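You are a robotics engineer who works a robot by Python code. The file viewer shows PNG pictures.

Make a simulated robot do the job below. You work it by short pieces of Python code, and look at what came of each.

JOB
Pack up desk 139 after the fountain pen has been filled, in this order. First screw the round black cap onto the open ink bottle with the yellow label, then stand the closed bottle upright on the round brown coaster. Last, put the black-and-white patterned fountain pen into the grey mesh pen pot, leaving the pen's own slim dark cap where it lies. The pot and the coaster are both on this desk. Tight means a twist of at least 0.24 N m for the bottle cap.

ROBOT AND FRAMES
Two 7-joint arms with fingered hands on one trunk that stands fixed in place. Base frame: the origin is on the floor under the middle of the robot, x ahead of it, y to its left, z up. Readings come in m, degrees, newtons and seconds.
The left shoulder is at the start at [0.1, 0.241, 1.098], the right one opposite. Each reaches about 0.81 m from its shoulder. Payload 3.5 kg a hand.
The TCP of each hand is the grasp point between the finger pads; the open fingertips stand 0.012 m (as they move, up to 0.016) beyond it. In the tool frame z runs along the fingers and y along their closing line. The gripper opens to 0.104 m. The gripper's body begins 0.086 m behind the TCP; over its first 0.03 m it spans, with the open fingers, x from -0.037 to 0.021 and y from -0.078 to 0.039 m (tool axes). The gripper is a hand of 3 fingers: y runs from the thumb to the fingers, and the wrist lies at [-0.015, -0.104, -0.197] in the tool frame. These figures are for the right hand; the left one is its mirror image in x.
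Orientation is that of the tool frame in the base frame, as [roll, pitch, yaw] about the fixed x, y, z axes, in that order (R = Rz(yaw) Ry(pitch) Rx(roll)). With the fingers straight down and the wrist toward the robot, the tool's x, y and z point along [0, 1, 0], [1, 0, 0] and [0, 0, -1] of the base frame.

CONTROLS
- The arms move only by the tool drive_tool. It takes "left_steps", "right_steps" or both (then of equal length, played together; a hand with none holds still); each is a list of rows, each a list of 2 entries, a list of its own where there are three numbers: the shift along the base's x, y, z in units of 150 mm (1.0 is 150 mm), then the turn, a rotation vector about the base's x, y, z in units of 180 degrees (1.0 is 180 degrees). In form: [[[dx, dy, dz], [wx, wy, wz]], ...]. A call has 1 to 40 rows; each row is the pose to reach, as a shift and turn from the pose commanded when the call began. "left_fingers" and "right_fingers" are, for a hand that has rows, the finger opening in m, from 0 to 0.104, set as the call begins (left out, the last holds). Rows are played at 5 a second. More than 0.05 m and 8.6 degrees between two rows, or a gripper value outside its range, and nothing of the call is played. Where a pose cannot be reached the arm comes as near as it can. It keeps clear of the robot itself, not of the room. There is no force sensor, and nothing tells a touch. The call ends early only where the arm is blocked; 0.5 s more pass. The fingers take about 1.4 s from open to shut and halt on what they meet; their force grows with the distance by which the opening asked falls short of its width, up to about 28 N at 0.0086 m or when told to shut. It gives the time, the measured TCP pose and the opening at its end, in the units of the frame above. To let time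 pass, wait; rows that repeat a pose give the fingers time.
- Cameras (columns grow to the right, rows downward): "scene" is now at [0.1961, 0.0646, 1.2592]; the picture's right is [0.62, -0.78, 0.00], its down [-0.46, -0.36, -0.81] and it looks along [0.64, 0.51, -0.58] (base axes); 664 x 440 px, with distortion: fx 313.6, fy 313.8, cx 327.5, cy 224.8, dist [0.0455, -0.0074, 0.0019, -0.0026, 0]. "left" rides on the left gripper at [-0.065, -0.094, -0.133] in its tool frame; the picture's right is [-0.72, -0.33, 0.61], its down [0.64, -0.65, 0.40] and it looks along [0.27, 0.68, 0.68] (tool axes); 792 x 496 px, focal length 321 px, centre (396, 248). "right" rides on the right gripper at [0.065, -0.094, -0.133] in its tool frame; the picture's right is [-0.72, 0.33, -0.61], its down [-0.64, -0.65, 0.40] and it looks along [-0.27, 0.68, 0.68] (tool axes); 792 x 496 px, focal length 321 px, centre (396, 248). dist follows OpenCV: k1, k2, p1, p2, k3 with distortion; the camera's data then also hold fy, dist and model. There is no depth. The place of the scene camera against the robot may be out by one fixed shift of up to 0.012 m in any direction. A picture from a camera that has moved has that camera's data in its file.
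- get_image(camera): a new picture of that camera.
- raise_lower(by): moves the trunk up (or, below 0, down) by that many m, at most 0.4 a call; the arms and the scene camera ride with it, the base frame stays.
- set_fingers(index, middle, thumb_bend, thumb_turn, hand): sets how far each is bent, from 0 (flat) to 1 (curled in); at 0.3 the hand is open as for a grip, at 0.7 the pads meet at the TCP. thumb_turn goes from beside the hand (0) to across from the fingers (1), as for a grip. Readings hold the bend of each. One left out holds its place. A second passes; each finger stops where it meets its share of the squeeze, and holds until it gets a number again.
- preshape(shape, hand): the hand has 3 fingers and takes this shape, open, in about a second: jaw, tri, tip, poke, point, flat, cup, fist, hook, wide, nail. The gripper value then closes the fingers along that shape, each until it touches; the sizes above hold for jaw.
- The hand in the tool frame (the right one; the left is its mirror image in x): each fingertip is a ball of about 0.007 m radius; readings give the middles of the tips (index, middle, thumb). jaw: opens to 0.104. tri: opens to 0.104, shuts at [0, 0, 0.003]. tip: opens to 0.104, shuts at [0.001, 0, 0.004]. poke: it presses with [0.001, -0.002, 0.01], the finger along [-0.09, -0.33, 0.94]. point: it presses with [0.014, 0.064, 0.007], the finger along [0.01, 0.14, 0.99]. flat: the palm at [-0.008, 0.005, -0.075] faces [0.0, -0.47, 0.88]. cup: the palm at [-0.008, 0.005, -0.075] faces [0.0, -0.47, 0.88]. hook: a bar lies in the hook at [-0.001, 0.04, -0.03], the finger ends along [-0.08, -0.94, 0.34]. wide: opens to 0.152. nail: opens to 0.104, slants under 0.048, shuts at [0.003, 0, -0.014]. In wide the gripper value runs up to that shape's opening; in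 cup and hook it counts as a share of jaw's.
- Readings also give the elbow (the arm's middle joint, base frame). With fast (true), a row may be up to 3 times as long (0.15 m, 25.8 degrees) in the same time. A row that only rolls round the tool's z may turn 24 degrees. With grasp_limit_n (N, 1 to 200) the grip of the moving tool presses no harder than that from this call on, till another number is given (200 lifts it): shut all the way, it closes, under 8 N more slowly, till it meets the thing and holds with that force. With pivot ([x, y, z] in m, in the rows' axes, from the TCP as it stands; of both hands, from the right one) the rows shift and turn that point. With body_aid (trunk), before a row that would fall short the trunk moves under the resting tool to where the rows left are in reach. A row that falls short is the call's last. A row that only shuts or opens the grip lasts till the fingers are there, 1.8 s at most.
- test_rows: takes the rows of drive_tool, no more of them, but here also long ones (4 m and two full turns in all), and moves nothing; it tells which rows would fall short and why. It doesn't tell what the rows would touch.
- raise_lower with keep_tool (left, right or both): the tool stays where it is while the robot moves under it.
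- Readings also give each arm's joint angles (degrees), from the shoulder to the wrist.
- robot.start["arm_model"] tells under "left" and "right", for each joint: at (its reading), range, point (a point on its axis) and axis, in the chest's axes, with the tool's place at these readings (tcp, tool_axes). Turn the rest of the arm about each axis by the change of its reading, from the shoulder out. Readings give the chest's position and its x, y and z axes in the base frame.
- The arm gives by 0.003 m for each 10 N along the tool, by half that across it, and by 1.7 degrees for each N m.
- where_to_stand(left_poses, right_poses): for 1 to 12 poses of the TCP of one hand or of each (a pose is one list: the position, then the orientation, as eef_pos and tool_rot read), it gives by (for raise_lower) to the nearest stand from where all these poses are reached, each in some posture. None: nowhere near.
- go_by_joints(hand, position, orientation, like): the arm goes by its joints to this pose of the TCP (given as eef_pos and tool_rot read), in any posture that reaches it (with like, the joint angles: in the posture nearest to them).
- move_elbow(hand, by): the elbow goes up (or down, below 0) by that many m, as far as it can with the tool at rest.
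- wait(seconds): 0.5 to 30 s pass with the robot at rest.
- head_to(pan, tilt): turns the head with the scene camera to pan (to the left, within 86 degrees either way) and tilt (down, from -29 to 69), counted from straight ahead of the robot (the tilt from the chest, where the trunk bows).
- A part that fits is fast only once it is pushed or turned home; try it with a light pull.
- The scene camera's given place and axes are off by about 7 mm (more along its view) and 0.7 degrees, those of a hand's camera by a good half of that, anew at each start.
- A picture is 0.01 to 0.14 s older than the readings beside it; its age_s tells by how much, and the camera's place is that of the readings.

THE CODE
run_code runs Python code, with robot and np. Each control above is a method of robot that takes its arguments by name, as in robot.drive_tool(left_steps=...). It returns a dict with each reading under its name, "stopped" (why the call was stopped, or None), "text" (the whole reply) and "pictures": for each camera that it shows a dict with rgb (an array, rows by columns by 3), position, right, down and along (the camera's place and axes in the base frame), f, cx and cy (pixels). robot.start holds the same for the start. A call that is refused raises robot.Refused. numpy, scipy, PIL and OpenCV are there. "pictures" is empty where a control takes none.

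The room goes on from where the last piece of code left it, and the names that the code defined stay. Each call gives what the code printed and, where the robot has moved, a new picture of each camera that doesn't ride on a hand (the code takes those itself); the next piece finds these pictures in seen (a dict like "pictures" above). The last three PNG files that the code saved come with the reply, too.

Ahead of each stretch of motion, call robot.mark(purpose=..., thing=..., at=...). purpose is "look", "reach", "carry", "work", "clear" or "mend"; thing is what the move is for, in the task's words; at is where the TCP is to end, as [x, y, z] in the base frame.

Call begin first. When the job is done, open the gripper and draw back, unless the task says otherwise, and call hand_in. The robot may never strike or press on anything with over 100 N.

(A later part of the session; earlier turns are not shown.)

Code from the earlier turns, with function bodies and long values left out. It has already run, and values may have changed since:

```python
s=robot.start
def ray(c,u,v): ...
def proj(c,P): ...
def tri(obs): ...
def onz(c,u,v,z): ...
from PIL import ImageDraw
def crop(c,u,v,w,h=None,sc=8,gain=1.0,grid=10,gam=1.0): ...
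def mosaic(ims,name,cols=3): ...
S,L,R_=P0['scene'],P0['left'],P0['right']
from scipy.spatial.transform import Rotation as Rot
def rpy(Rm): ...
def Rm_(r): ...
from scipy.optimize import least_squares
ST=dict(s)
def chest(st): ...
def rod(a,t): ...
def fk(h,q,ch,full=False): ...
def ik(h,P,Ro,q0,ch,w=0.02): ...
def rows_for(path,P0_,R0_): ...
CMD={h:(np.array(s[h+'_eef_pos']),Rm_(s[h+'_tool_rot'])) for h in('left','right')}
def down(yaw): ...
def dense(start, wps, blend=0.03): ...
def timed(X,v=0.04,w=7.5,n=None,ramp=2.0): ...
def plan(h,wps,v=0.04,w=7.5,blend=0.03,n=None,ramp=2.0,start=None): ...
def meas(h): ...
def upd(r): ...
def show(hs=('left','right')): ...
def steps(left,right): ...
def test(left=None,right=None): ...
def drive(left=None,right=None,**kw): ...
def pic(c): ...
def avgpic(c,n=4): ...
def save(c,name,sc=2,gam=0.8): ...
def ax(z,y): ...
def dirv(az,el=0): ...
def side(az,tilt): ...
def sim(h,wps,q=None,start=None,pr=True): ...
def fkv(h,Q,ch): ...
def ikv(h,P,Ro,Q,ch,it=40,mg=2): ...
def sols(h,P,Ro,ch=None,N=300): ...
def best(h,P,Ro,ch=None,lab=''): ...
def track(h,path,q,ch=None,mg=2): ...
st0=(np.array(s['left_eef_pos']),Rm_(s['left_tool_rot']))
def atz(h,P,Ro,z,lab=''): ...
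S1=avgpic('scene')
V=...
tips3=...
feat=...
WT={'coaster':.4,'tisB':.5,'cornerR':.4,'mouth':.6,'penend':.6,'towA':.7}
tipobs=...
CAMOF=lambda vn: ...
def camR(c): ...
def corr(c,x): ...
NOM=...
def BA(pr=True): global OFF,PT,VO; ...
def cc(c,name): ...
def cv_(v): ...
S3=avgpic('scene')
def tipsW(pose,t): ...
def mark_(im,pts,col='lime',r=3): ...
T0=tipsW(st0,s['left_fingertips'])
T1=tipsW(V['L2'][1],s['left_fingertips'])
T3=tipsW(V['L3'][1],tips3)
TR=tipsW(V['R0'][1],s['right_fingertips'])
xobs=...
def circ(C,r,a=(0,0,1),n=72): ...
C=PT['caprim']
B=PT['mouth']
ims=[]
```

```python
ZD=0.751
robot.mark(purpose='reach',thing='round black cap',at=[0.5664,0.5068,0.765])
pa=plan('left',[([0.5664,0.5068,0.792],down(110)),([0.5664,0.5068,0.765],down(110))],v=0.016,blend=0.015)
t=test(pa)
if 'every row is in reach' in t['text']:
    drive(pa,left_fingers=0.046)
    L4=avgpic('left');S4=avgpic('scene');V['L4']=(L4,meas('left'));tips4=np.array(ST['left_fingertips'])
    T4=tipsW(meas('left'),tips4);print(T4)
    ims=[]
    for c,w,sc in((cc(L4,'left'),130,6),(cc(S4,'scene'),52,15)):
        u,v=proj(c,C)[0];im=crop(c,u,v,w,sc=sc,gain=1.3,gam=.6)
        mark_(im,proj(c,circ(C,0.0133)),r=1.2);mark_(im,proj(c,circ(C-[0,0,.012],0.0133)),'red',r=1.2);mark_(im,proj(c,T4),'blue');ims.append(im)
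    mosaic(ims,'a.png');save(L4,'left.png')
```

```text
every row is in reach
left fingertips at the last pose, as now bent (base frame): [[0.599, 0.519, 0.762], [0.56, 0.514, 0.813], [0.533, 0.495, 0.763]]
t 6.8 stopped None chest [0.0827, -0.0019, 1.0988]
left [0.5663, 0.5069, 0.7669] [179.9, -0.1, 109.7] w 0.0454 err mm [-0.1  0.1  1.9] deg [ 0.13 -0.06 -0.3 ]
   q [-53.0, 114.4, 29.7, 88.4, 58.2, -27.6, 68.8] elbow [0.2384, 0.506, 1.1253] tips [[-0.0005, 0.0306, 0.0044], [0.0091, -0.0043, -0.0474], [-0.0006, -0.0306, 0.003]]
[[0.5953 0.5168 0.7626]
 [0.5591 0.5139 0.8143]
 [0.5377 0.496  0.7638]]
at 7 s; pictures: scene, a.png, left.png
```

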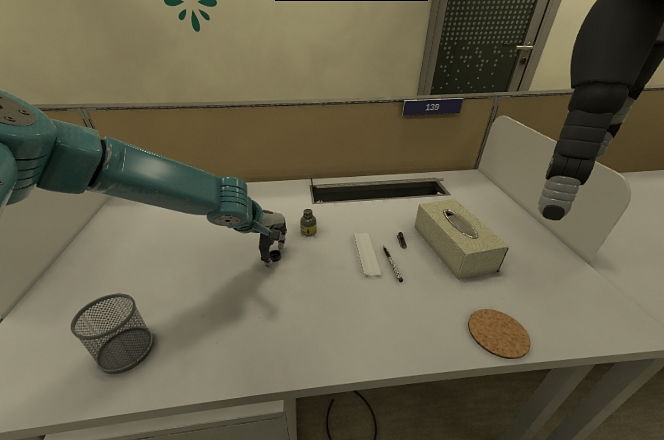

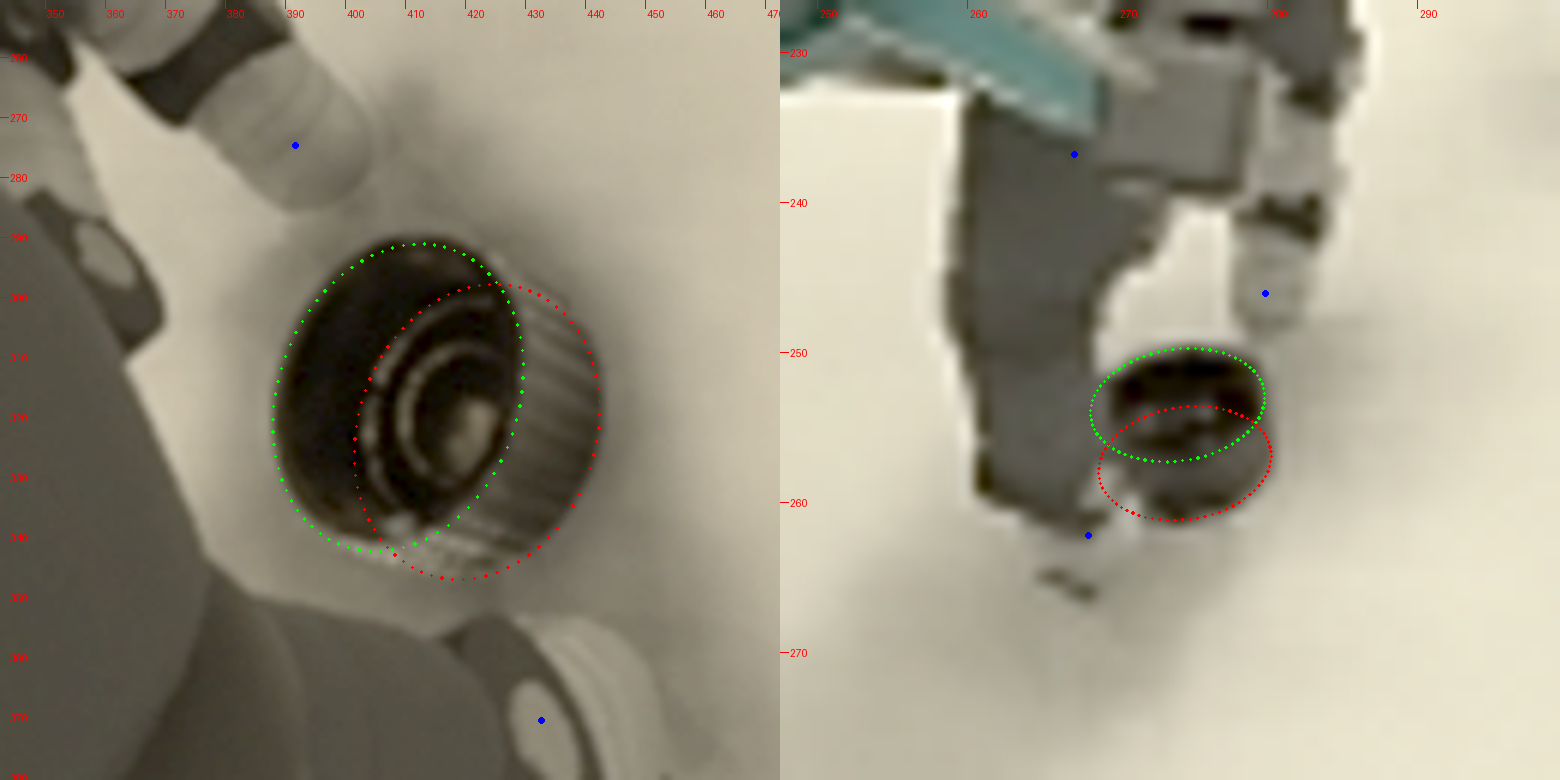

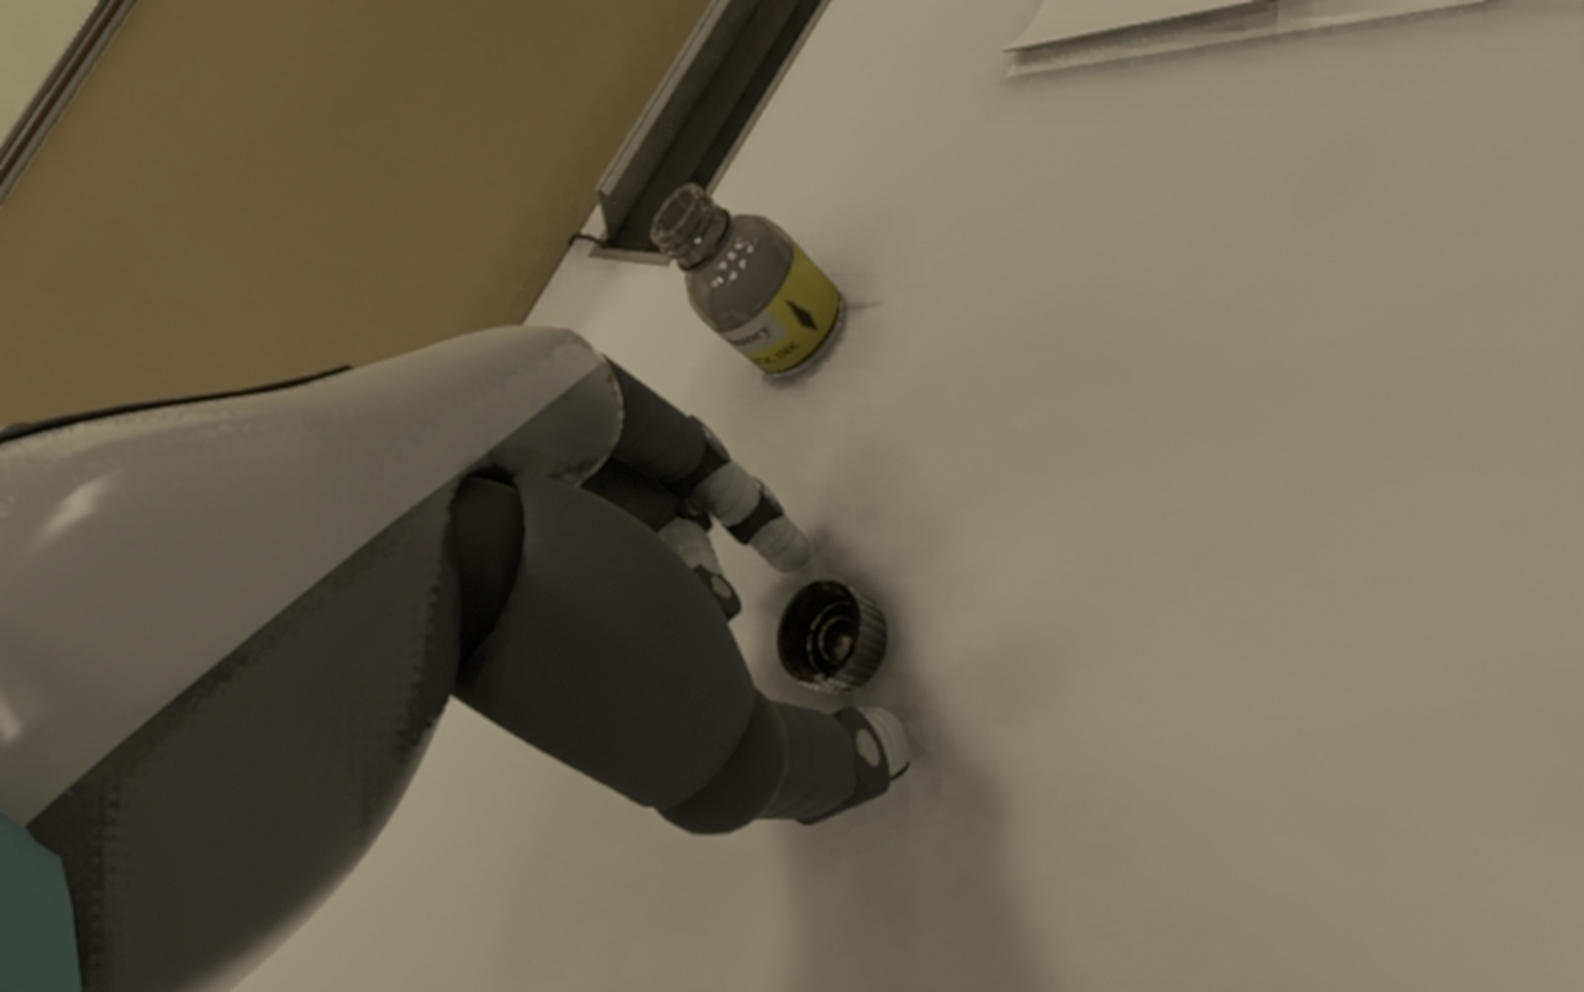

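```python
def pose_from_cam(c,h):
    Ro=camR(c)@camR(NOM[h]).T;return np.array(c['position'])-Ro@NOM[h]['position'],Ro
print(pose_from_cam(L4,'left')[0],fk('left',ST['left_joint angles'],chest(ST))[0])
G=np.array([0.5664,0.5068,0.7627])
drive([(G,down(110))])
drive([(G,down(110))],left_fingers=0.0,grasp_limit_n=8)
L5=avgpic('left');print(pose_from_cam(L5,'left')[0])
c=cc(L5,'left');u,v=proj(c,C)[0];im=crop(c,u,v,130,sc=7,gain=1.3,gam=.6)
mark_(im,proj(c,circ(C,0.0133)),r=1.2);mark_(im,proj(c,circ(C-[0,0,.012],0.0133)),'red',r=1.2);mark_(im,proj(c,tipsW(meas('left'),ST['left_fingertips'])),'blue');im.save('a.png')
```

```text
[0.5682 0.5063 0.7662] [0.567  0.5056 0.7659]
t 7.4 stopped None chest [0.0828, -0.0018, 1.0988]
left [0.568, 0.5072, 0.7642] [179.9, -0.2, 109.7] w 0.0454 err mm [1.6 0.4 1.5] deg [ 0.22 -0.03 -0.3 ]
   q [-53.6, 114.6, 29.9, 88.2, 57.7, -27.3, 69.4] elbow [0.2421, 0.5086, 1.1277] tips [[-0.0005, 0.0306, 0.0044], [0.0091, -0.0043, -0.0474], [-0.0006, -0.0306, 0.003]]
t 9.2 stopped None chest [0.0829, -0.0018, 1.0988]
left [0.5679, 0.5072, 0.7641] [179.9, -0.1, 109.7] w 0.0229 err mm [1.5 0.4 1.4] deg [ 0.13 -0.06 -0.3 ]
   q [-53.6, 114.5, 29.9, 88.2, 57.7, -27.3, 69.4] elbow [0.2421, 0.5086, 1.1277] tips [[-0.0002, 0.0155, 0.0041], [0.0087, -0.0026, -0.0522], [-0.0004, -0.0206, 0.0033]]
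[0.5678 0.5068 0.7638]
at 9 s; pictures: scene, a.png
```

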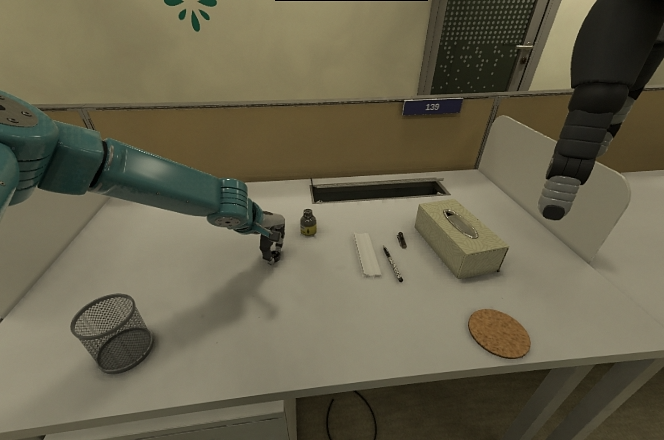

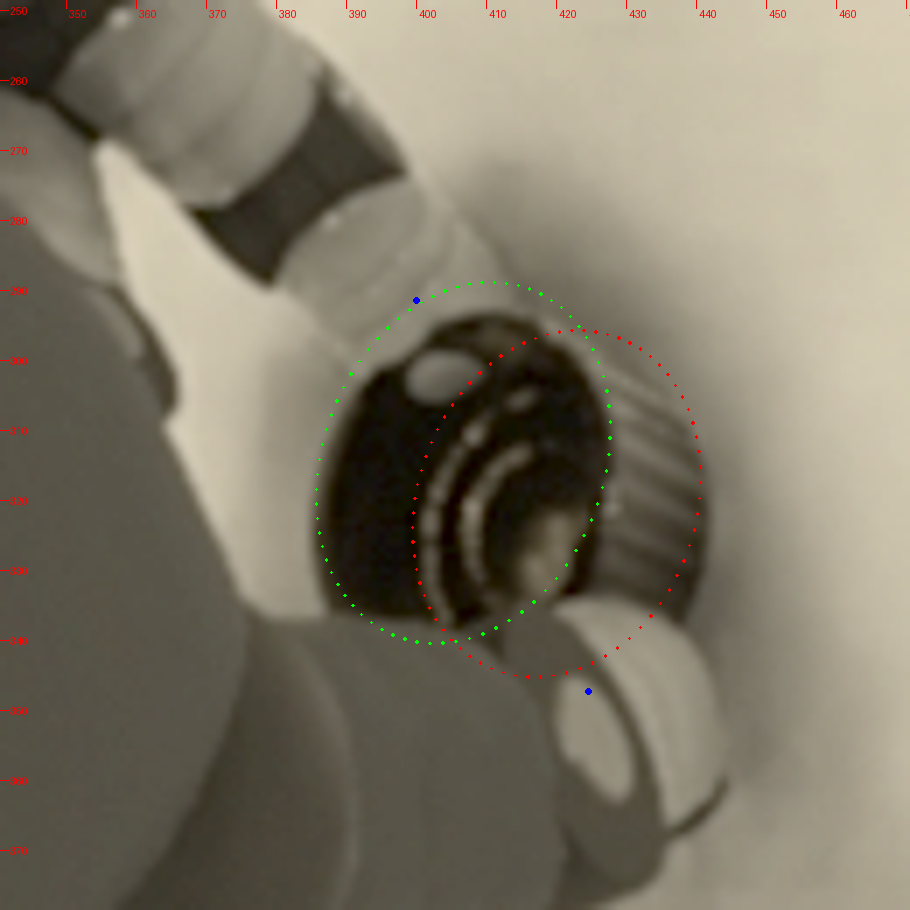

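```python
def rollz(Ro,a): return Ro@Rot.from_euler('z',a,degrees=True).as_matrix()
def jpath(h,qa,qb,n=40):
    Q=np.linspace(qa,qb,n);P,Ro,pts,_=fkv(h,Q,chest(ST))
    d=(P[-1]-P[0]);d/=np.linalg.norm(d);dev=np.linalg.norm((P-P[0])-np.outer((P-P[0])@d,d),axis=1).max()
    rr=Rot.from_matrix(Ro);return dict(len=np.linalg.norm(np.diff(P,axis=0),axis=1).sum().round(2),dev=dev.round(2),rot=np.degrees((rr[1:]*rr[:-1].inv()).magnitude().sum()).round(0),zmin=P[:,2].min().round(2)),P,pts
qR0=np.array(ST['right_joint angles']);qRs=np.array([95,-3,-91,54,107,-55,-41.])
qL0=np.array([-50,106,40,95,60,-45,56.]);qLb=np.array([80,63,-106,64,112,18,62.])
H=np.array([0.53,0.22,0.92])
for azH,el in((75,0),(75,-25),(95,0)):
  for rho in(0,45,90,135,180):
    HR=rollz(ax(dirv(azH,el),[0,0,1]),rho)
    Q,m,pts=sols('right',H,HR)
    k=np.where(m>10)[0]
    if not len(k): print(azH,el,rho,'R none');continue
    cst=np.abs(Q[k]-qR0).max(1)+np.abs(Q[k]-qRs).max(1)+.2*(np.abs(Q[k]-qR0).sum(1)+np.abs(Q[k]-qRs).sum(1));i=k[np.argmin(cst)]
    print(azH,el,rho,'y',HR[:,1].round(1),'R',Q[i].round(0),list(jpath('right',qR0,Q[i])[0].values()),list(jpath('right',Q[i],qRs)[0].values()))
    for sg in(1,-1):
        HL=ax(-HR[:,2],sg*HR[:,0]);Q,m,pts=sols('left',H,HL)
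        k=np.where((m>15)&(pts[:,3,2]>1.0)&(Q[:,1]<90))[0]
        if not len(k): continue
        cst=np.abs(Q[k]-qL0).sum(1)+np.abs(Q[k]-qLb).sum(1);i=k[np.argmin(cst)]
        print('        L y',HL[:,1].round(1),Q[i].round(0),'wrz',pts[i,5,2].round(2),list(jpath('left',qL0,Q[i])[0].values()),list(jpath('left',Q[i],qLb)[0].values()))
```

```text
75 0 0 y [0. 0. 1.] R [ 60.  -6. -74.  50.  25.  53.  24.] [np.float64(0.44), np.float64(0.13), np.float64(278.0), np.float64(0.92)] [np.float64(0.3), np.float64(0.12), np.float64(107.0), np.float64(0.81)]
        L y [ 1.  -0.3  0. ] [  86.   65. -103.   85.   20.   53.  142.] wrz 0.9 [np.float64(0.44), np.float64(0.05), np.float64(135.0), np.float64(0.81)] [np.float64(0.38), np.float64(0.07), np.float64(80.0), np.float64(0.79)]
75 0 45 y [ 0.7 -0.2  0.7] R [ 52.  -2. -72.  73.  71.  33.  11.] [np.float64(0.66), np.float64(0.2), np.float64(321.0), np.float64(0.92)] [np.float64(0.24), np.float64(0.08), np.float64(106.0), np.float64(0.81)]
        L y [ 0.7 -0.2 -0.7] [ 61.  64. -53.  89. 135. -60.  51.] wrz 0.98 [np.float64(0.44), np.float64(0.07), np.float64(108.0), np.float64(0.8)] [np.float64(0.39), np.float64(0.07), np.float64(81.0), np.float64(0.77)]
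75 0 90 y [ 1.  -0.3  0. ] R [  95.   -5. -118.   91.  -23.  -66. -150.] [np.float64(0.5), np.float64(0.18), np.float64(153.0), np.float64(0.92)] [np.float64(0.36), np.float64(0.1), np.float64(234.0), np.float64(0.79)]
        L y [ 0. -0. -1.] [ 75.  52. -57.  73. 124. -93.  94.] wrz 1.02 [np.float64(0.54), np.float64(0.09), np.float64(132.0), np.float64(0.77)] [np.float64(0.4), np.float64(0.08), np.float64(102.0), np.float64(0.78)]
75 0 135 y [ 0.7 -0.2 -0.7] R [ 117.   -8. -125.   96.   10.  -43. -113.] [np.float64(0.55), np.float64(0.21), np.float64(156.0), np.float64(0.92)] [np.float64(0.27), np.float64(0.09), np.float64(202.0), np.float64(0.82)]
        L y [ 0.7 -0.2  0.7] [  80.   50. -106.   62.   38.   86.   97.] wrz 0.84 [np.float64(0.5), np.float64(0.06), np.float64(146.0), np.float64(0.79)] [np.float64(0.4), np.float64(0.08), np.float64(98.0), np.float64(0.79)]
75 0 180 y [ 0. -0. -1.] R [ 123.   -6. -129.   87.   41.   -2. -102.] [np.float64(0.54), np.float64(0.2), np.float64(167.0), np.float64(0.92)] [np.float64(0.27), np.float64(0.1), np.float64(172.0), np.float64(0.82)]
        L y [ 1.  -0.3  0. ] [ 82.  66. -98.  85.  17.  52. 144.] wrz 0.9 [np.float64(0.44), np.float64(0.05), np.float64(135.0), np.float64(0.81)] [np.float64(0.38), np.float64(0.07), np.float64(80.0), np.float64(0.79)]
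75 -25 0 y [0.1 0.4 0.9] R [ 72.   6. -81.  76.  35.  16.  24.] [np.float64(0.5), np.float64(0.15), np.float64(294.0), np.float64(0.92)] [np.float64(0.22), np.float64(0.07), np.float64(77.0), np.float64(0.81)]
        L y [ 1.  -0.3 -0. ] [  77.   56. -106.   76.   42.   71.  138.] wrz 0.82 [np.float64(0.44), np.float64(0.05), np.float64(154.0), np.float64(0.8)] [np.float64(0.38), np.float64(0.06), np.float64(91.0), np.float64(0.79)]
75 -25 45 y [0.8 0.1 0.6] R [ 69.   6. -83.  92. 146.  33. -52.] [np.float64(0.99), np.float64(0.24), np.float64(335.0), np.float64(0.92)] [np.float64(0.22), np.float64(0.05), np.float64(93.0), np.float64(0.82)]
        L y [ 0.6 -0.5 -0.6] [  75.   61.  -88.   77.    1.   64. -156.] wrz 0.89 [np.float64(0.58), np.float64(0.09), np.float64(267.0), np.float64(0.81)] [np.float64(0.41), np.float64(0.09), np.float64(309.0), np.float64(0.79)]
75 -25 90 y [ 1.  -0.3  0. ] R [ 120.  -13. -125.   96.   15.  -57. -161.] [np.float64(0.59), np.float64(0.23), np.float64(156.0), np.float64(0.92)] [np.float64(0.26), np.float64(0.08), np.float64(245.0), np.float64(0.82)]
        L y [-0.1 -0.4 -0.9] [  81.   49.  -84.   57.  -20.   93. -108.] wrz 0.93 [np.float64(0.63), np.float64(0.1), np.float64(249.0), np.float64(0.81)] [np.float64(0.46), np.float64(0.13), np.float64(277.0), np.float64(0.79)]
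75 -25 135 y [ 0.6 -0.5 -0.6] R [  91.   -6.  -84.   88. -139.   72.   -9.] [np.float64(0.3), np.float64(0.03), np.float64(87.0), np.float64(0.92)] [np.float64(0.72), np.float64(0.15), np.float64(257.0), np.float64(0.82)]
75 -25 180 y [-0.1 -0.4 -0.9] R [ 122.  -12. -115.   71.  -60.   43.   -2.] [np.float64(0.29), np.float64(0.03), np.float64(119.0), np.float64(0.92)] [np.float64(0.58), np.float64(0.17), np.float64(203.0), np.float64(0.82)]
        L y [ 1.  -0.3  0. ] [  77.   57. -105.   76.   42.   70.  138.] wrz 0.82 [np.float64(0.44), np.float64(0.05), np.float64(154.0), np.float64(0.8)] [np.float64(0.38), np.float64(0.06), np.float64(91.0), np.float64(0.79)]
95 0 0 R none
95 0 45 y [0.7 0.1 0.7] R [ 68.  -0. -87.  61.  54.  40.  55.] [np.float64(0.47), np.float64(0.15), np.float64(321.0), np.float64(0.92)] [np.float64(0.24), np.float64(0.09), np.float64(112.0), np.float64(0.81)]
        L y [ 0.7  0.1 -0.7] [ 39.  71. -36. 109. 119. -35.  74.] wrz 0.98 [np.float64(0.35), np.float64(0.04), np.float64(103.0), np.float64(0.81)] [np.float64(0.38), np.float64(0.06), np.float64(67.0), np.float64(0.78)]
95 0 90 y [1.  0.1 0. ] R [  76.    7.  -92.   85.  -44.  -23. -161.] [np.float64(0.39), np.float64(0.11), np.float64(133.0), np.float64(0.92)] [np.float64(0.4), np.float64(0.13), np.float64(247.0), np.float64(0.8)]
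        L y [ 0.  0. -1.] [ 81.  68. -74.  94. 132. -64. 106.] wrz 1.02 [np.float64(0.42), np.float64(0.06), np.float64(127.0), np.float64(0.81)] [np.float64(0.37), np.float64(0.06), np.float64(97.0), np.float64(0.78)]
95 0 135 y [ 0.7  0.1 -0.7] R [ 109.    2. -118.   88.    1.  -15. -128.] [np.float64(0.44), np.float64(0.15), np.float64(136.0), np.float64(0.92)] [np.float64(0.36), np.float64(0.13), np.float64(216.0), np.float64(0.82)]
        L y [0.7 0.1 0.7] [  75.   62. -102.   85.   50.   68.   75.] wrz 0.84 [np.float64(0.41), np.float64(0.04), np.float64(120.0), np.float64(0.8)] [np.float64(0.37), np.float64(0.05), np.float64(79.0), np.float64(0.79)]
        L y [-0.7 -0.1 -0.7] [ 80.  51. -68.  67. 140. -98. 135.] wrz 1.0 [np.float64(0.55), np.float64(0.1), np.float64(167.0), np.float64(0.76)] [np.float64(0.4), np.float64(0.08), np.float64(138.0), np.float64(0.77)]
95 0 180 y [ 0.  0. -1.] R [ 110.   -2. -116.   69.  -22.   29.  -66.] [np.float64(0.33), np.float64(0.07), np.float64(124.0), np.float64(0.92)] [np.float64(0.48), np.float64(0.18), np.float64(195.0), np.float64(0.82)]
        L y [1.  0.1 0. ] [  84.   75. -104.  105.   51.   33.  110.] wrz 0.9 [np.float64(0.36), np.float64(0.03), np.float64(108.0), np.float64(0.81)] [np.float64(0.36), np.float64(0.03), np.float64(56.0), np.float64(0.79)]
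at 9 s; pictures: none, as the robot has not moved
```

```python
H=np.array([0.53,0.22,0.90]);HL=side(-90,0);HR=ax([0,1,0],[0,0,-1])
robot.mark(purpose='carry',thing='round black cap',at=H.tolist())
drive(plan('left',[([0.566,0.505,0.845],down(110))],v=0.025))
print(ST['left_width'])
Q,e,pts=ikv('left',H,HL,np.array([[80,73,-100,103,45,35,115.]]),chest(ST));qH=Q[0];print(qH,e,pts[0,3])
inf,Pp,pts=jpath('left',np.array(ST['left_joint angles']),qH,11);print(inf);print(np.c_[Pp,pts[:,3],pts[:,5]].round(2))
def goj(h,P,Ro,like):
    r=robot.go_by_joints(hand=h,position=[float(x) for x in P],orientation=[float(x) for x in rpy(Ro)],like=[float(x) for x in like]);upd(r)
    CMD[h]=(np.array(P,float),Ro);show([h])
    if r['stopped']: print(r['text'])
    return r
if ST['left_width']>0.02 and pts[:,3,2].min()>1.0:
    goj('left',H,HL,qH)
    L6=avgpic('left');save(L6,'left.png')
```

```text
t 10.7 stopped None chest [0.0791, 0.0007, 1.1043]
left [0.5671, 0.5055, 0.8453] [179.9, -0.1, 109.7] w 0.0229 err mm [1.1 0.5 0.3] deg [ 0.13 -0.06 -0.3 ]
   q [-38.7, 111.1, 27.8, 92.8, 69.5, -37.1, 55.5] elbow [0.2072, 0.5178, 1.1592] tips [[-0.0002, 0.0155, 0.0041], [0.0091, -0.0015, -0.0595], [-0.0004, -0.0206, 0.0033]]
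0.0229
[  79.5259   69.7979 -102.7614   96.5824   40.8      38.588   119.0193] [0.] [0.2158 0.5146 1.0424]
{'len': np.float64(0.41), 'dev': np.float64(0.03), 'rot': np.float64(111.0), 'zmin': np.float64(0.83)}
[[0.57 0.51 0.84 0.21 0.52 1.16 0.46 0.48 1.04]
 [0.56 0.54 0.85 0.18 0.53 1.16 0.43 0.52 1.04]
 [0.55 0.55 0.85 0.16 0.54 1.15 0.41 0.54 1.03]
 [0.55 0.55 0.85 0.14 0.54 1.13 0.39 0.56 1.  ]
 [0.55 0.53 0.84 0.13 0.54 1.11 0.37 0.56 0.98]
 [0.55 0.49 0.83 0.12 0.54 1.09 0.37 0.55 0.95]
 [0.56 0.45 0.83 0.13 0.54 1.07 0.37 0.53 0.92]
 [0.56 0.39 0.84 0.14 0.54 1.05 0.38 0.5  0.9 ]
 [0.56 0.33 0.86 0.16 0.53 1.04 0.39 0.47 0.89]
 [0.55 0.27 0.88 0.19 0.52 1.04 0.41 0.44 0.88]
 [0.53 0.22 0.9  0.22 0.51 1.04 0.43 0.42 0.88]]
code20:14: UserWarning: Gimbal lock detected. Setting third angle to zero since it is not possible to uniquely determine all angles.
  goj('left',H,HL,qH)
Traceback (most recent call last):
  File "code20", line 14, in <module>
    goj('left',H,HL,qH)
    ~~~^^^^^^^^^^^^^^^^
  File "code20", line 9, in goj
    r=robot.go_by_joints(hand=h,position=[float(x) for x in P],orientation=[float(x) for x in rpy(Ro)],like=[float(x) for x in like]);upd(r)
Refused: it found no way there; nothing moved
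at 11 s; pictures: scene
```

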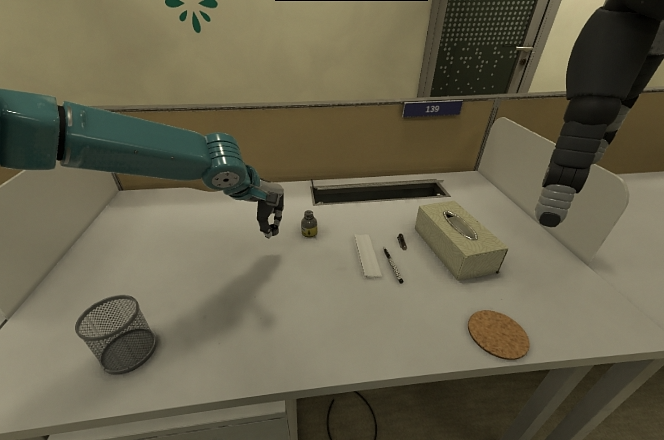

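```python
import warnings; warnings.filterwarnings('ignore')
print(rpy(HL),np.abs(Rm_(rpy(HL))-HL).max())
print(robot.where_to_stand(left_poses=[[*H,*rpy(HL)]])['text'])
Q=np.linspace(np.array(ST['left_joint angles']),qH,21)[1:];Pp,Rr,pts,_=fkv('left',Q,chest(ST))
t=test(left=list(zip(Pp,Rr)))
t=test(left=plan('left',[(H,HL)]))
for rho in(-30,-45,-60,-90):
    print(rho);t=test(left=plan('left',[(H+[0,0,.02],rollz(HL,rho))]));print(rollz(HL,rho)[:,1])
```

```text
[90. 90.  0.] 2.220446049250313e-16
by: 0.0
every row is in reach
left fingertips at the last pose, as now bent (base frame): [[0.547, 0.216, 0.901], [0.529, 0.279, 0.892], [0.51, 0.217, 0.9]]
every row is in reach
left fingertips at the last pose, as now bent (base frame): [[0.547, 0.216, 0.901], [0.529, 0.279, 0.892], [0.51, 0.217, 0.9]]
-30
every row is in reach
left fingertips at the last pose, as now bent (base frame): [[0.544, 0.216, 0.913], [0.524, 0.279, 0.914], [0.512, 0.217, 0.931]]
[ 0.866  0.    -0.5  ]
-45
every row is in reach
left fingertips at the last pose, as now bent (base frame): [[0.542, 0.216, 0.909], [0.523, 0.279, 0.916], [0.516, 0.217, 0.935]]
[ 0.7071  0.     -0.7071]
-60
every row is in reach
left fingertips at the last pose, as now bent (base frame): [[0.539, 0.216, 0.907], [0.522, 0.279, 0.918], [0.52, 0.217, 0.939]]
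[ 0.5    0.    -0.866]
-90
every row is in reach
left fingertips at the last pose, as now bent (base frame): [[0.531, 0.216, 0.905], [0.522, 0.279, 0.923], [0.53, 0.217, 0.942]]
[ 0.  0. -1.]
at 11 s; pictures: scene
```

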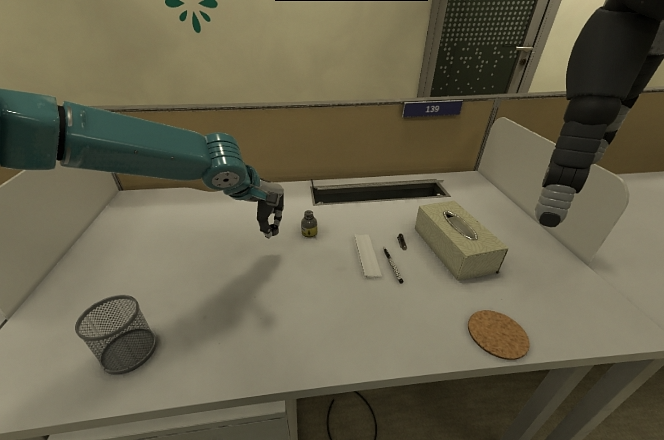

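```python
done=False
for z in(0.93,0.96):
    Ht=np.array([0.53,0.22,z])
    for like0 in([80,73,-100,103,45,35,115.],[50,70,-55,100,100,-40,50.]):
        Q,e,pts=ikv('left',Ht,HL,np.array([like0]),chest(ST));qH=Q[0]
        inf,Pp,pp=jpath('left',np.array(ST['left_joint angles']),qH,21);print(z,qH.round(0),e.round(4),pts[0,3],inf,pp[:,3,2].min())
        if e[0]>1e-3 or pp[:,3,2].min()<1.0: continue
        try:
            robot.mark(purpose='carry',thing='round black cap',at=Ht.tolist())
            goj('left',Ht,HL,qH);done=True;H=Ht;break
        except robot.Refused as ex: print('refused',ex)
    if done: break
```

```text
0.93 [  83.   73. -102.  101.   39.   35.  123.] [0.] [0.2068 0.5206 1.0552] {'len': np.float64(0.4), 'dev': np.float64(0.03), 'rot': np.float64(111.0), 'zmin': np.float64(0.84)} 1.0484405534692947
refused it found no way there; nothing moved
0.93 [ 25.  60. -25. 101. 155. -32.  -7.] [0.] [0.159  0.4959 0.9473] {'len': np.float64(0.37), 'dev': np.float64(0.07), 'rot': np.float64(95.0), 'zmin': np.float64(0.82)} 0.9473438585262048
0.96 [  88.   75. -102.  104.   36.   32.  128.] [0.] [0.1982 0.5254 1.0668] {'len': np.float64(0.39), 'dev': np.float64(0.04), 'rot': np.float64(112.0), 'zmin': np.float64(0.84)} 1.059212572456017
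refused it found no way there; nothing moved
0.96 [ 28.  64. -25. 104. 156. -29.  -3.] [0.] [0.1609 0.5056 0.9658] {'len': np.float64(0.36), 'dev': np.float64(0.06), 'rot': np.float64(95.0), 'zmin': np.float64(0.84)} 0.965793833147824
at 11 s; pictures: scene
```

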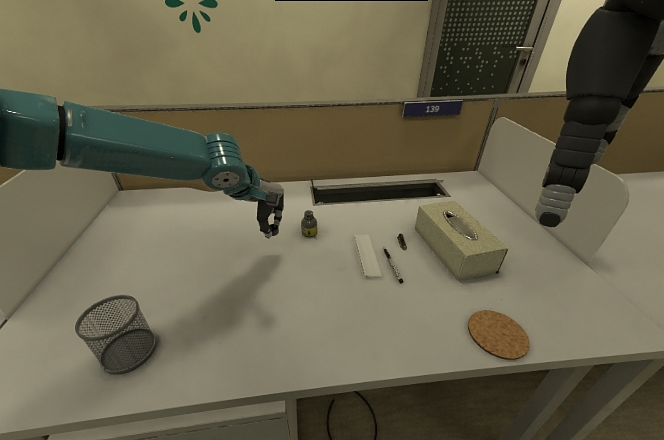

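```python
B=PT['mouth'].copy();W=np.array([0.545,0.135]);H=np.array([0.53,0.22,0.91])
def simt(h,wps,q=None,start=None):
    q=np.array(ST[h+'_joint angles']) if q is None else q;start=start or CMD[h]
    for w in wps:
        o=track(h,plan(h,[w],start=start,v=0.01,w=3,ramp=0.01),q);q=o[-1][0];start=(np.array(w[0],float),w[1])
        print(h,start[0],'q',q.round(0),'err',round(max(x[1] for x in o)*1000,1),'elb',o[-1][2][3].round(2),'wr',o[-1][2][5].round(2),'min|q6|',round(min(abs(x[0][5]) for x in o)))
    return q
for azb,azw,tl in((-40,-85,25),(-40,-85,35)):
    wl=[(H,HL),(H+[0,.05,0],HL),(np.r_[B[:2],0.80]-0.06*dirv(azb,-tl),side(azb,tl)),([*B[:2],0.774],side(azb,tl)),([*B[:2],0.82],side(azb,tl)),([*W,0.82],side(azw,tl)),([*W,0.774],side(azw,tl))]
    simt('left',wl);test(left=wl)
wr=[(H-[0,0.05,0],HR),(H-[0,0.01,0],HR),(H+[0,-0.06,0.0],HR),([*W,0.88],down(150)),([*W,0.82],down(150)),([*W,0.82],down(80))]
simt('right',wr);test(right=wr)
```

```text
left [0.53 0.22 0.91] q [-64.  99.  80. 105. 162. -22. -57.] err 324.0 elb [0.17 0.53 1.11] wr [0.44 0.44 1.12] min|q6| 22
left [0.53 0.27 0.91] q [-64. 102.  70.  89. 162. -39. -46.] err 305.8 elb [0.19 0.53 1.11] wr [0.47 0.51 1.08] min|q6| 25
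left [0.6503 0.5458 0.8254] q [-64. 126.  10.  62. 106.  40. 101.] err 381.2 elb [0.28 0.48 1.11] wr [0.45 0.58 0.92] min|q6| 3
left [0.692  0.5109 0.774 ] q [-64. 139.   1.  56. 124.  47. 103.] err 167.6 elb [0.33 0.44 1.12] wr [0.51 0.55 0.95] min|q6| 41
left [0.692  0.5109 0.82  ] q [-64. 139.  -1.  59. 121.  44. 104.] err 152.7 elb [0.33 0.44 1.12] wr [0.5  0.55 0.93] min|q6| 44
left [0.545 0.135 0.82 ] q [-62. 145.  17. 106. 112.  46.  62.] err 64.0 elb [0.35 0.41 1.14] wr [0.42 0.31 0.89] min|q6| 44
left [0.545 0.135 0.774] q [-64. 145.  18. 100. 111.  50.  63.] err 68.7 elb [0.35 0.41 1.13] wr [0.44 0.32 0.88] min|q6| 47
left hand would fall short: row 4, 5, 7 (row 4: joint 1 at its end (1 is at the shoulder); short by 0.075 m and 0.0 degrees; another posture of the arm reaches the last pose; with body_aid the robot looks for a place from which the rows are in reach)
left fingertips at the last pose, as now bent (base frame): [[0.562, 0.133, 0.773], [0.539, 0.192, 0.791], [0.525, 0.131, 0.773]]
left [0.53 0.22 0.91] q [-64.  99.  80. 105. 162. -22. -57.] err 324.0 elb [0.17 0.53 1.11] wr [0.44 0.44 1.12] min|q6| 22
left [0.53 0.27 0.91] q [-64. 102.  70.  89. 162. -39. -46.] err 305.8 elb [0.19 0.53 1.11] wr [0.47 0.51 1.08] min|q6| 25
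left [0.6543 0.5425 0.8344] q [-64. 102.  69.  77. 129.   2.  34.] err 294.7 elb [0.19 0.53 1.11] wr [0.46 0.57 1.07] min|q6| 0
left [0.692  0.5109 0.774 ] q [-64. 139.   5.  57. 118.  34.  98.] err 124.5 elb [0.33 0.44 1.12] wr [0.52 0.54 0.95] min|q6| 8
left [0.692  0.5109 0.82  ] q [-64. 139.  -0.  62. 116.  32. 100.] err 96.3 elb [0.33 0.44 1.12] wr [0.5  0.54 0.93] min|q6| 32
left [0.545 0.135 0.82 ] q [-56. 145.  18. 111. 123.  37.  49.] err 1.0 elb [0.34 0.41 1.16] wr [0.43 0.3  0.92] min|q6| 33
left [0.545 0.135 0.774] q [-64. 145.  21. 105. 121.  39.  48.] err 21.5 elb [0.35 0.41 1.13] wr [0.43 0.3  0.89] min|q6| 37
left hand would fall short: row 4 (row 4: joint 1 at its end (1 is at the shoulder); short by 0.035 m and 0.0 degrees; another posture of the arm reaches the last pose; with body_aid the robot looks for a place from which the rows are in reach)
left fingertips at the last pose, as now bent (base frame): [[0.562, 0.133, 0.772], [0.539, 0.188, 0.801], [0.525, 0.131, 0.773]]
right [0.53 0.17 0.91] q [ 77.  10. -69.  82. -93.  53. -32.] err 0.0 elb [ 0.37 -0.27  0.98] wr [ 0.51 -0.03  1.01] min|q6| 53
right [0.53 0.21 0.91] q [ 78.   3. -70.  75. -94.  52. -31.] err 0.0 elb [ 0.38 -0.23  0.98] wr [0.51 0.01 1.01] min|q6| 52
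right [0.53 0.16 0.91] q [ 76.  12. -69.  84. -93.  54. -32.] err 0.0 elb [ 0.37 -0.27  0.97] wr [ 0.51 -0.04  1.01] min|q6| 53
right [0.545 0.135 0.88 ] q [  95.    2.  -83.   76. -109.   58. -164.] err 0.0 elb [ 0.4  -0.22  1.06] wr [0.51 0.04 1.08] min|q6| 55
right [0.545 0.135 0.82 ] q [  89.    1.  -87.   73. -113.   53. -165.] err 0.0 elb [ 0.39 -0.22  1.03] wr [0.51 0.04 1.02] min|q6| 53
right [0.545 0.135 0.82 ] q [  88.  -15.  -88.   67. -143.   91.  -88.] err 0.0 elb [ 0.37 -0.13  1.03] wr [0.44 0.14 1.02] min|q6| 53
every row is in reach
right fingertips at the last pose, as now bent (base frame): [[0.602, 0.131, 0.817], [0.6, 0.114, 0.816], [0.486, 0.145, 0.818]]
at 11 s; pictures: scene
```

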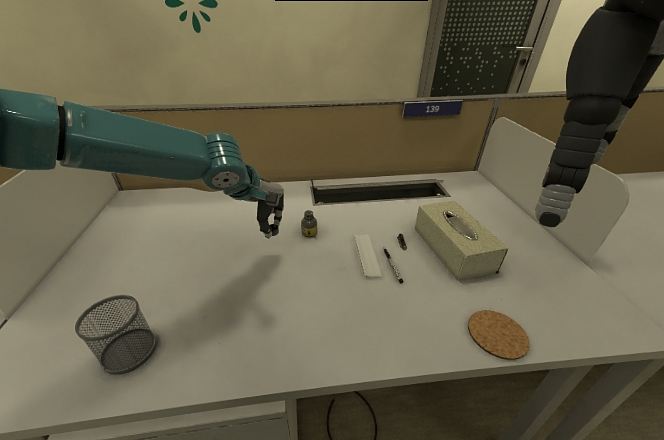

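```python
H=np.array([0.53,0.22,0.91])
HRp=H+np.array([0,-0.06,0])
pl=plan('left',[(H,HL)]);pr=plan('right',[(HRp,HR)]);n=max(len(pl),len(pr));print(len(pl),len(pr))
pl=plan('left',[(H,HL)],n=n);pr=plan('right',[(HRp,HR)],n=n)
t=test(pl,pr)
if 'every row is in reach' in t['text']:
    robot.mark(purpose='carry',thing='round black cap',at=H.tolist())
    drive(pl,pr,right_fingers=0.05)
    L6=avgpic('left');R6=avgpic('right');S6=avgpic('scene');save(L6,'left.png');save(R6,'right.png')
```

```text
15 19
every row is in reach
left fingertips at the last pose, as now bent (base frame): [[0.547, 0.216, 0.911], [0.529, 0.279, 0.902], [0.51, 0.217, 0.91]]
right fingertips at the last pose, as now bent (base frame): [[0.535, 0.163, 0.852], [0.518, 0.164, 0.851], [0.529, 0.162, 0.969]]
t 16.4 stopped None chest [0.082, 0.0007, 1.1034]
left [0.5304, 0.2198, 0.9104] [-78.1, 90.0, -168.0] w 0.0211 err mm [ 0.4 -0.2  0.4] deg [-0.   0.   0.1]
   q [-61.1, 123.9, 21.7, 98.3, 71.8, 57.3, 102.2] elbow [0.2783, 0.4827, 1.1221] tips [[-0.0002, 0.0155, 0.0041], [0.0091, -0.0015, -0.0595], [-0.0017, -0.0201, 0.0029]]
right [0.5306, 0.158, 0.9116] [-90.0, -0.1, 0.2] w 0.0498 err mm [ 0.6 -2.   1.6] deg [ 0.  -0.1  0.2]
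   q [83.1, 13.8, -78.3, 84.3, -85.0, 46.4, -31.8] elbow [0.3845, -0.2838, 1.004] tips [[0.0061, 0.0324, 0.0043], [-0.0102, 0.0314, 0.0046], [0.0006, -0.0333, 0.0036]]
at 16 s; pictures: scene, left.png, right.png
```

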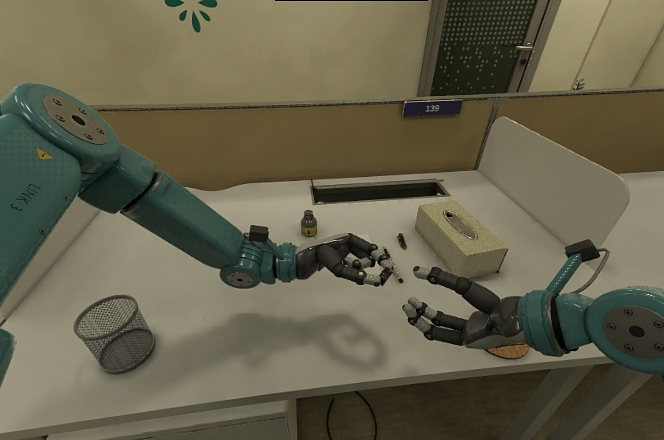

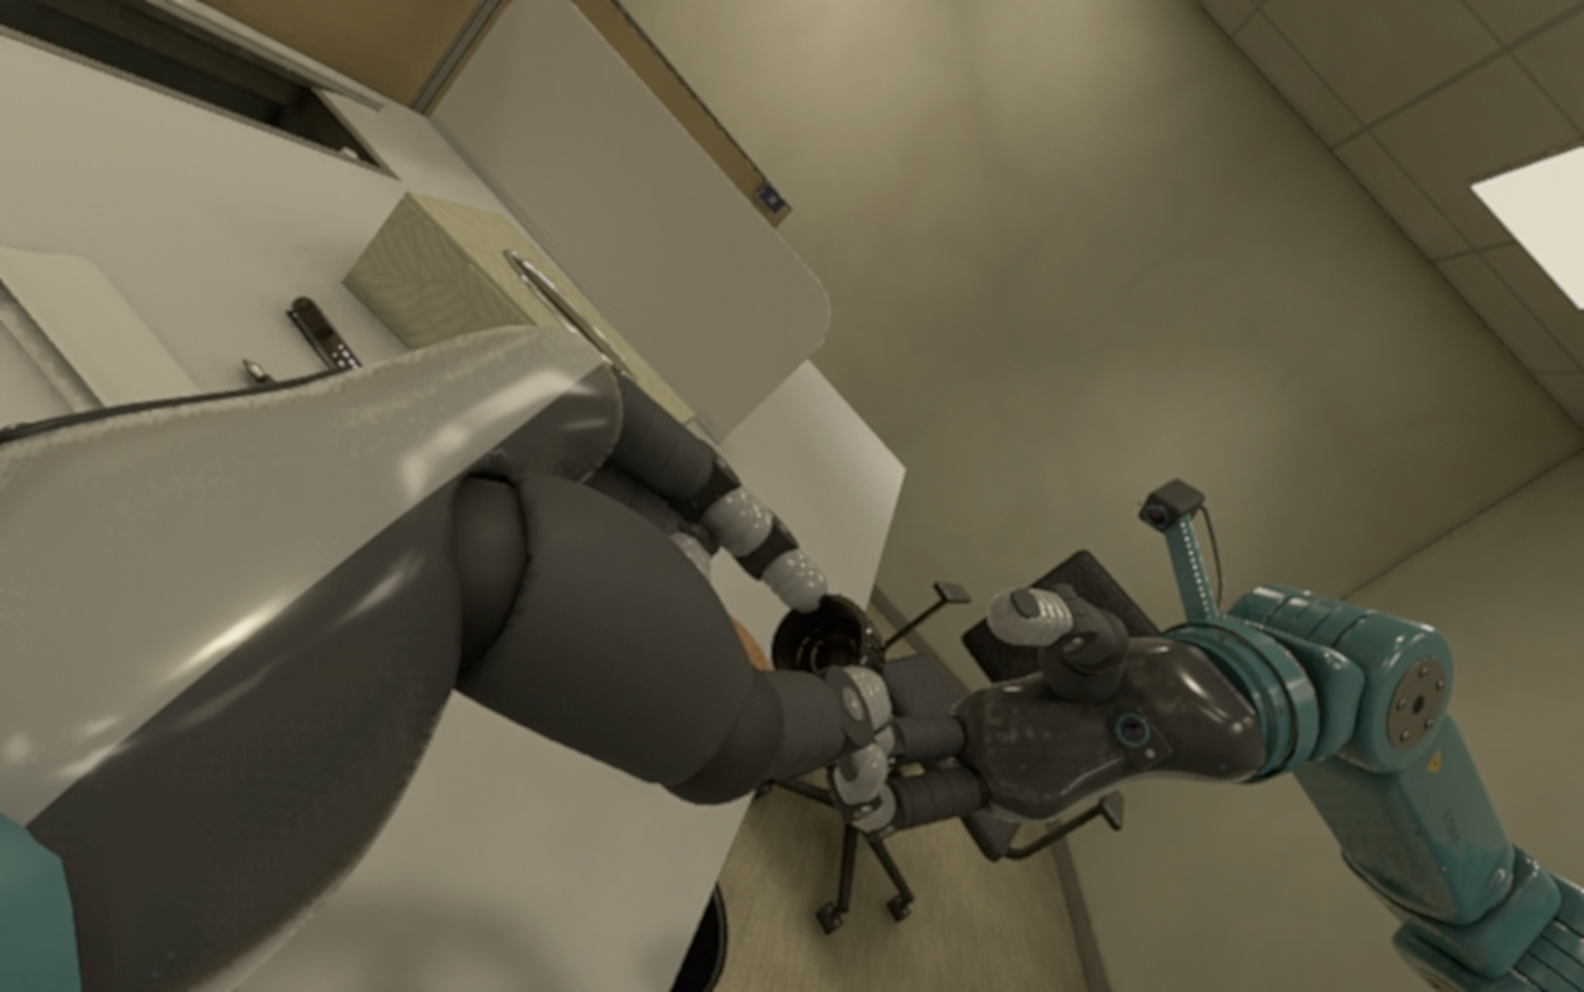

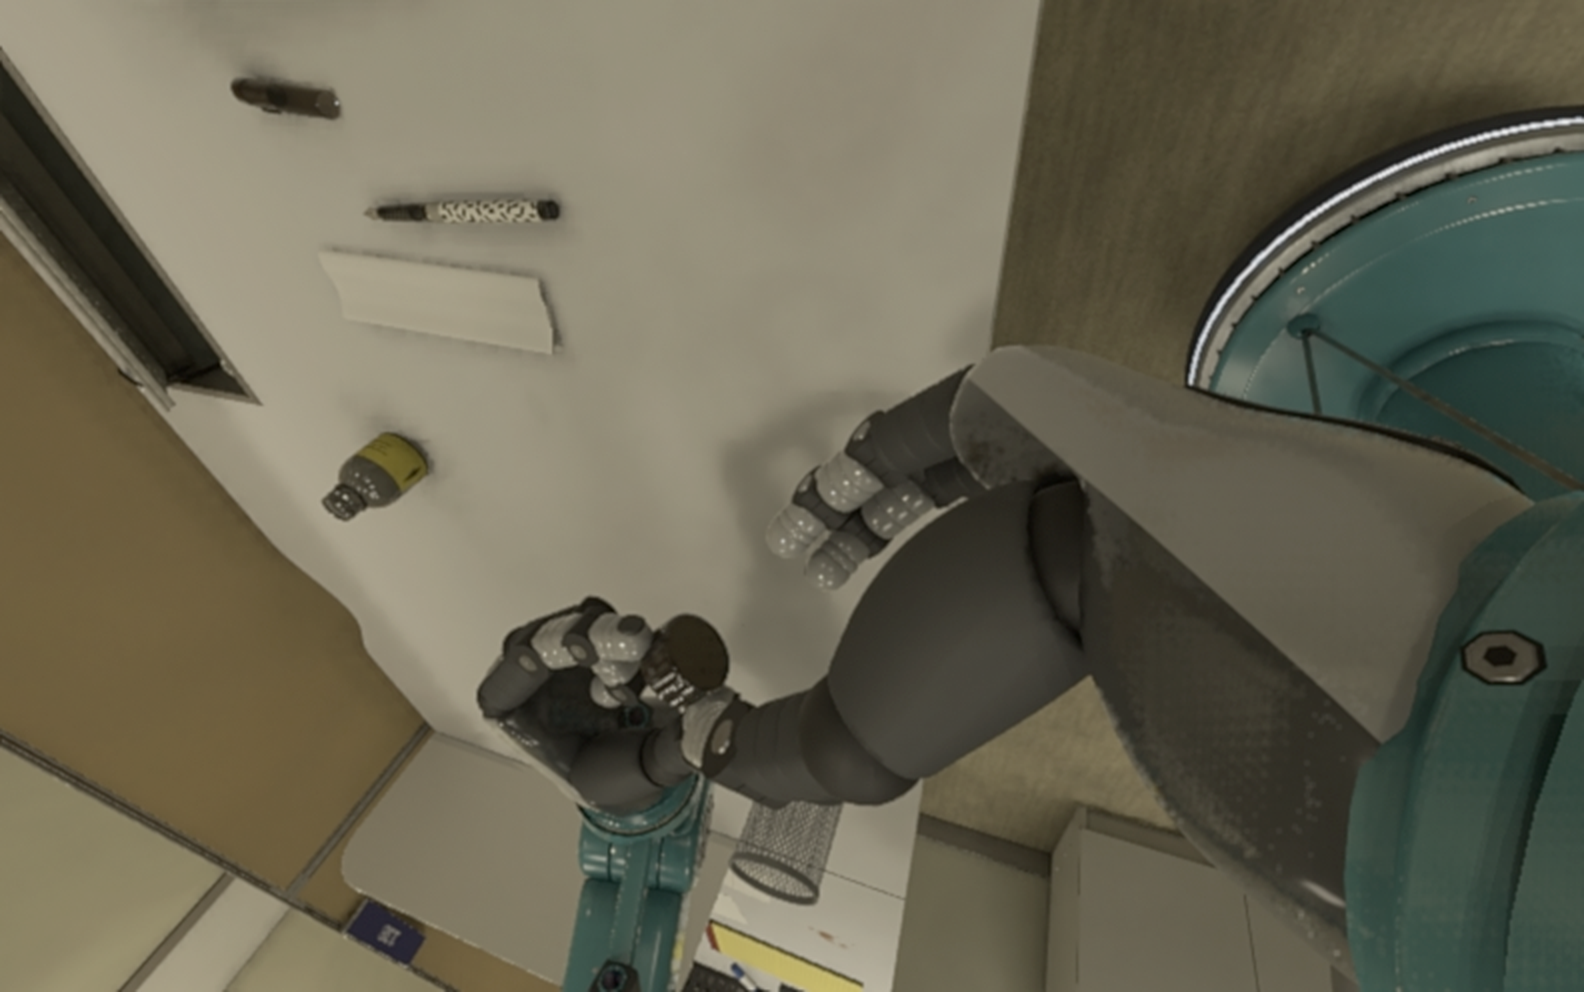

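```python
V['L6']=(L6,meas('left'));V['R6']=(R6,meas('right'));V['S6']=(S6,None)
TL6=tipsW(meas('left'),ST['left_fingertips']);TR6=tipsW(meas('right'),ST['right_fingertips']);tR6=np.array(ST['right_fingertips'])
print(pose_from_cam(L6,'left')[0],pose_from_cam(R6,'right')[0])
C6=H+[-0.002,0,0]
ims=[]
for c,w,sc,ce in((cc(L6,'left'),90,9,None),(cc(R6,'right'),90,9,None),(cc(S6,'scene'),54,15,None)):
    u,v=proj(c,C6+[0,-.006,0])[0];im=crop(c,u,v,w,sc=sc,gain=1.5,gam=.6,grid=5)
    mark_(im,proj(c,circ(C6,0.0133,(0,1,0))),r=1.2);mark_(im,proj(c,circ(C6-[0,.012,0],0.0133,(0,1,0))),'red',r=1.2);mark_(im,proj(c,np.r_[TL6,TR6]),'blue');ims.append(im)
mosaic(ims[:2],'a.png',2);ims[2].save('c.png')
ims=[]
for vn,fs in(('R6',['nibbase','towA','towD','tray','diamond','mouth','penend']),('L6',['tisA','cornerR','nibbase'])):
    c=cv_(vn)
    for f in fs:
        uv=proj(c,PT[f])[0];print(vn,f,uv.round(1));ims.append(mark_(crop(c,*uv,24,sc=13,gain=1.3,gam=.9,grid=5),uv,r=2))
for c,T in((cv_('R6'),TR6[0]),(cv_('R6'),TR6[1]),(cv_('R6'),TL6[0]),(cv_('L6'),TR6[0]),(cv_('L6'),TR6[2])):
    uv=proj(c,T)[0];print(uv.round(1));ims.append(mark_(crop(c,*uv,39,sc=8,gain=1.3,gam=.9,grid=5),uv,r=2))
mosaic(ims,'b.png',5)
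```

```text
[0.5308 0.2194 0.9098] [0.5303 0.159  0.9113]
R6 nibbase [191.5 110.5]
R6 towA [172.8 160.8]
R6 towD [278.  179.1]
R6 tray [131.6 202.9]
R6 diamond [207.4 238.3]
R6 mouth [169.3 255.6]
R6 penend [275.8 108.4]
L6 tisA [172.2 142.3]
L6 cornerR [213.7  59.5]
L6 nibbase [133.  188.4]
[394.9 265.6]
[412.8 283.2]
[318.6 319.8]
[420.4 354.3]
[504.8 303. ]
at 16 s; pictures: a.png, c.png, b.png
```

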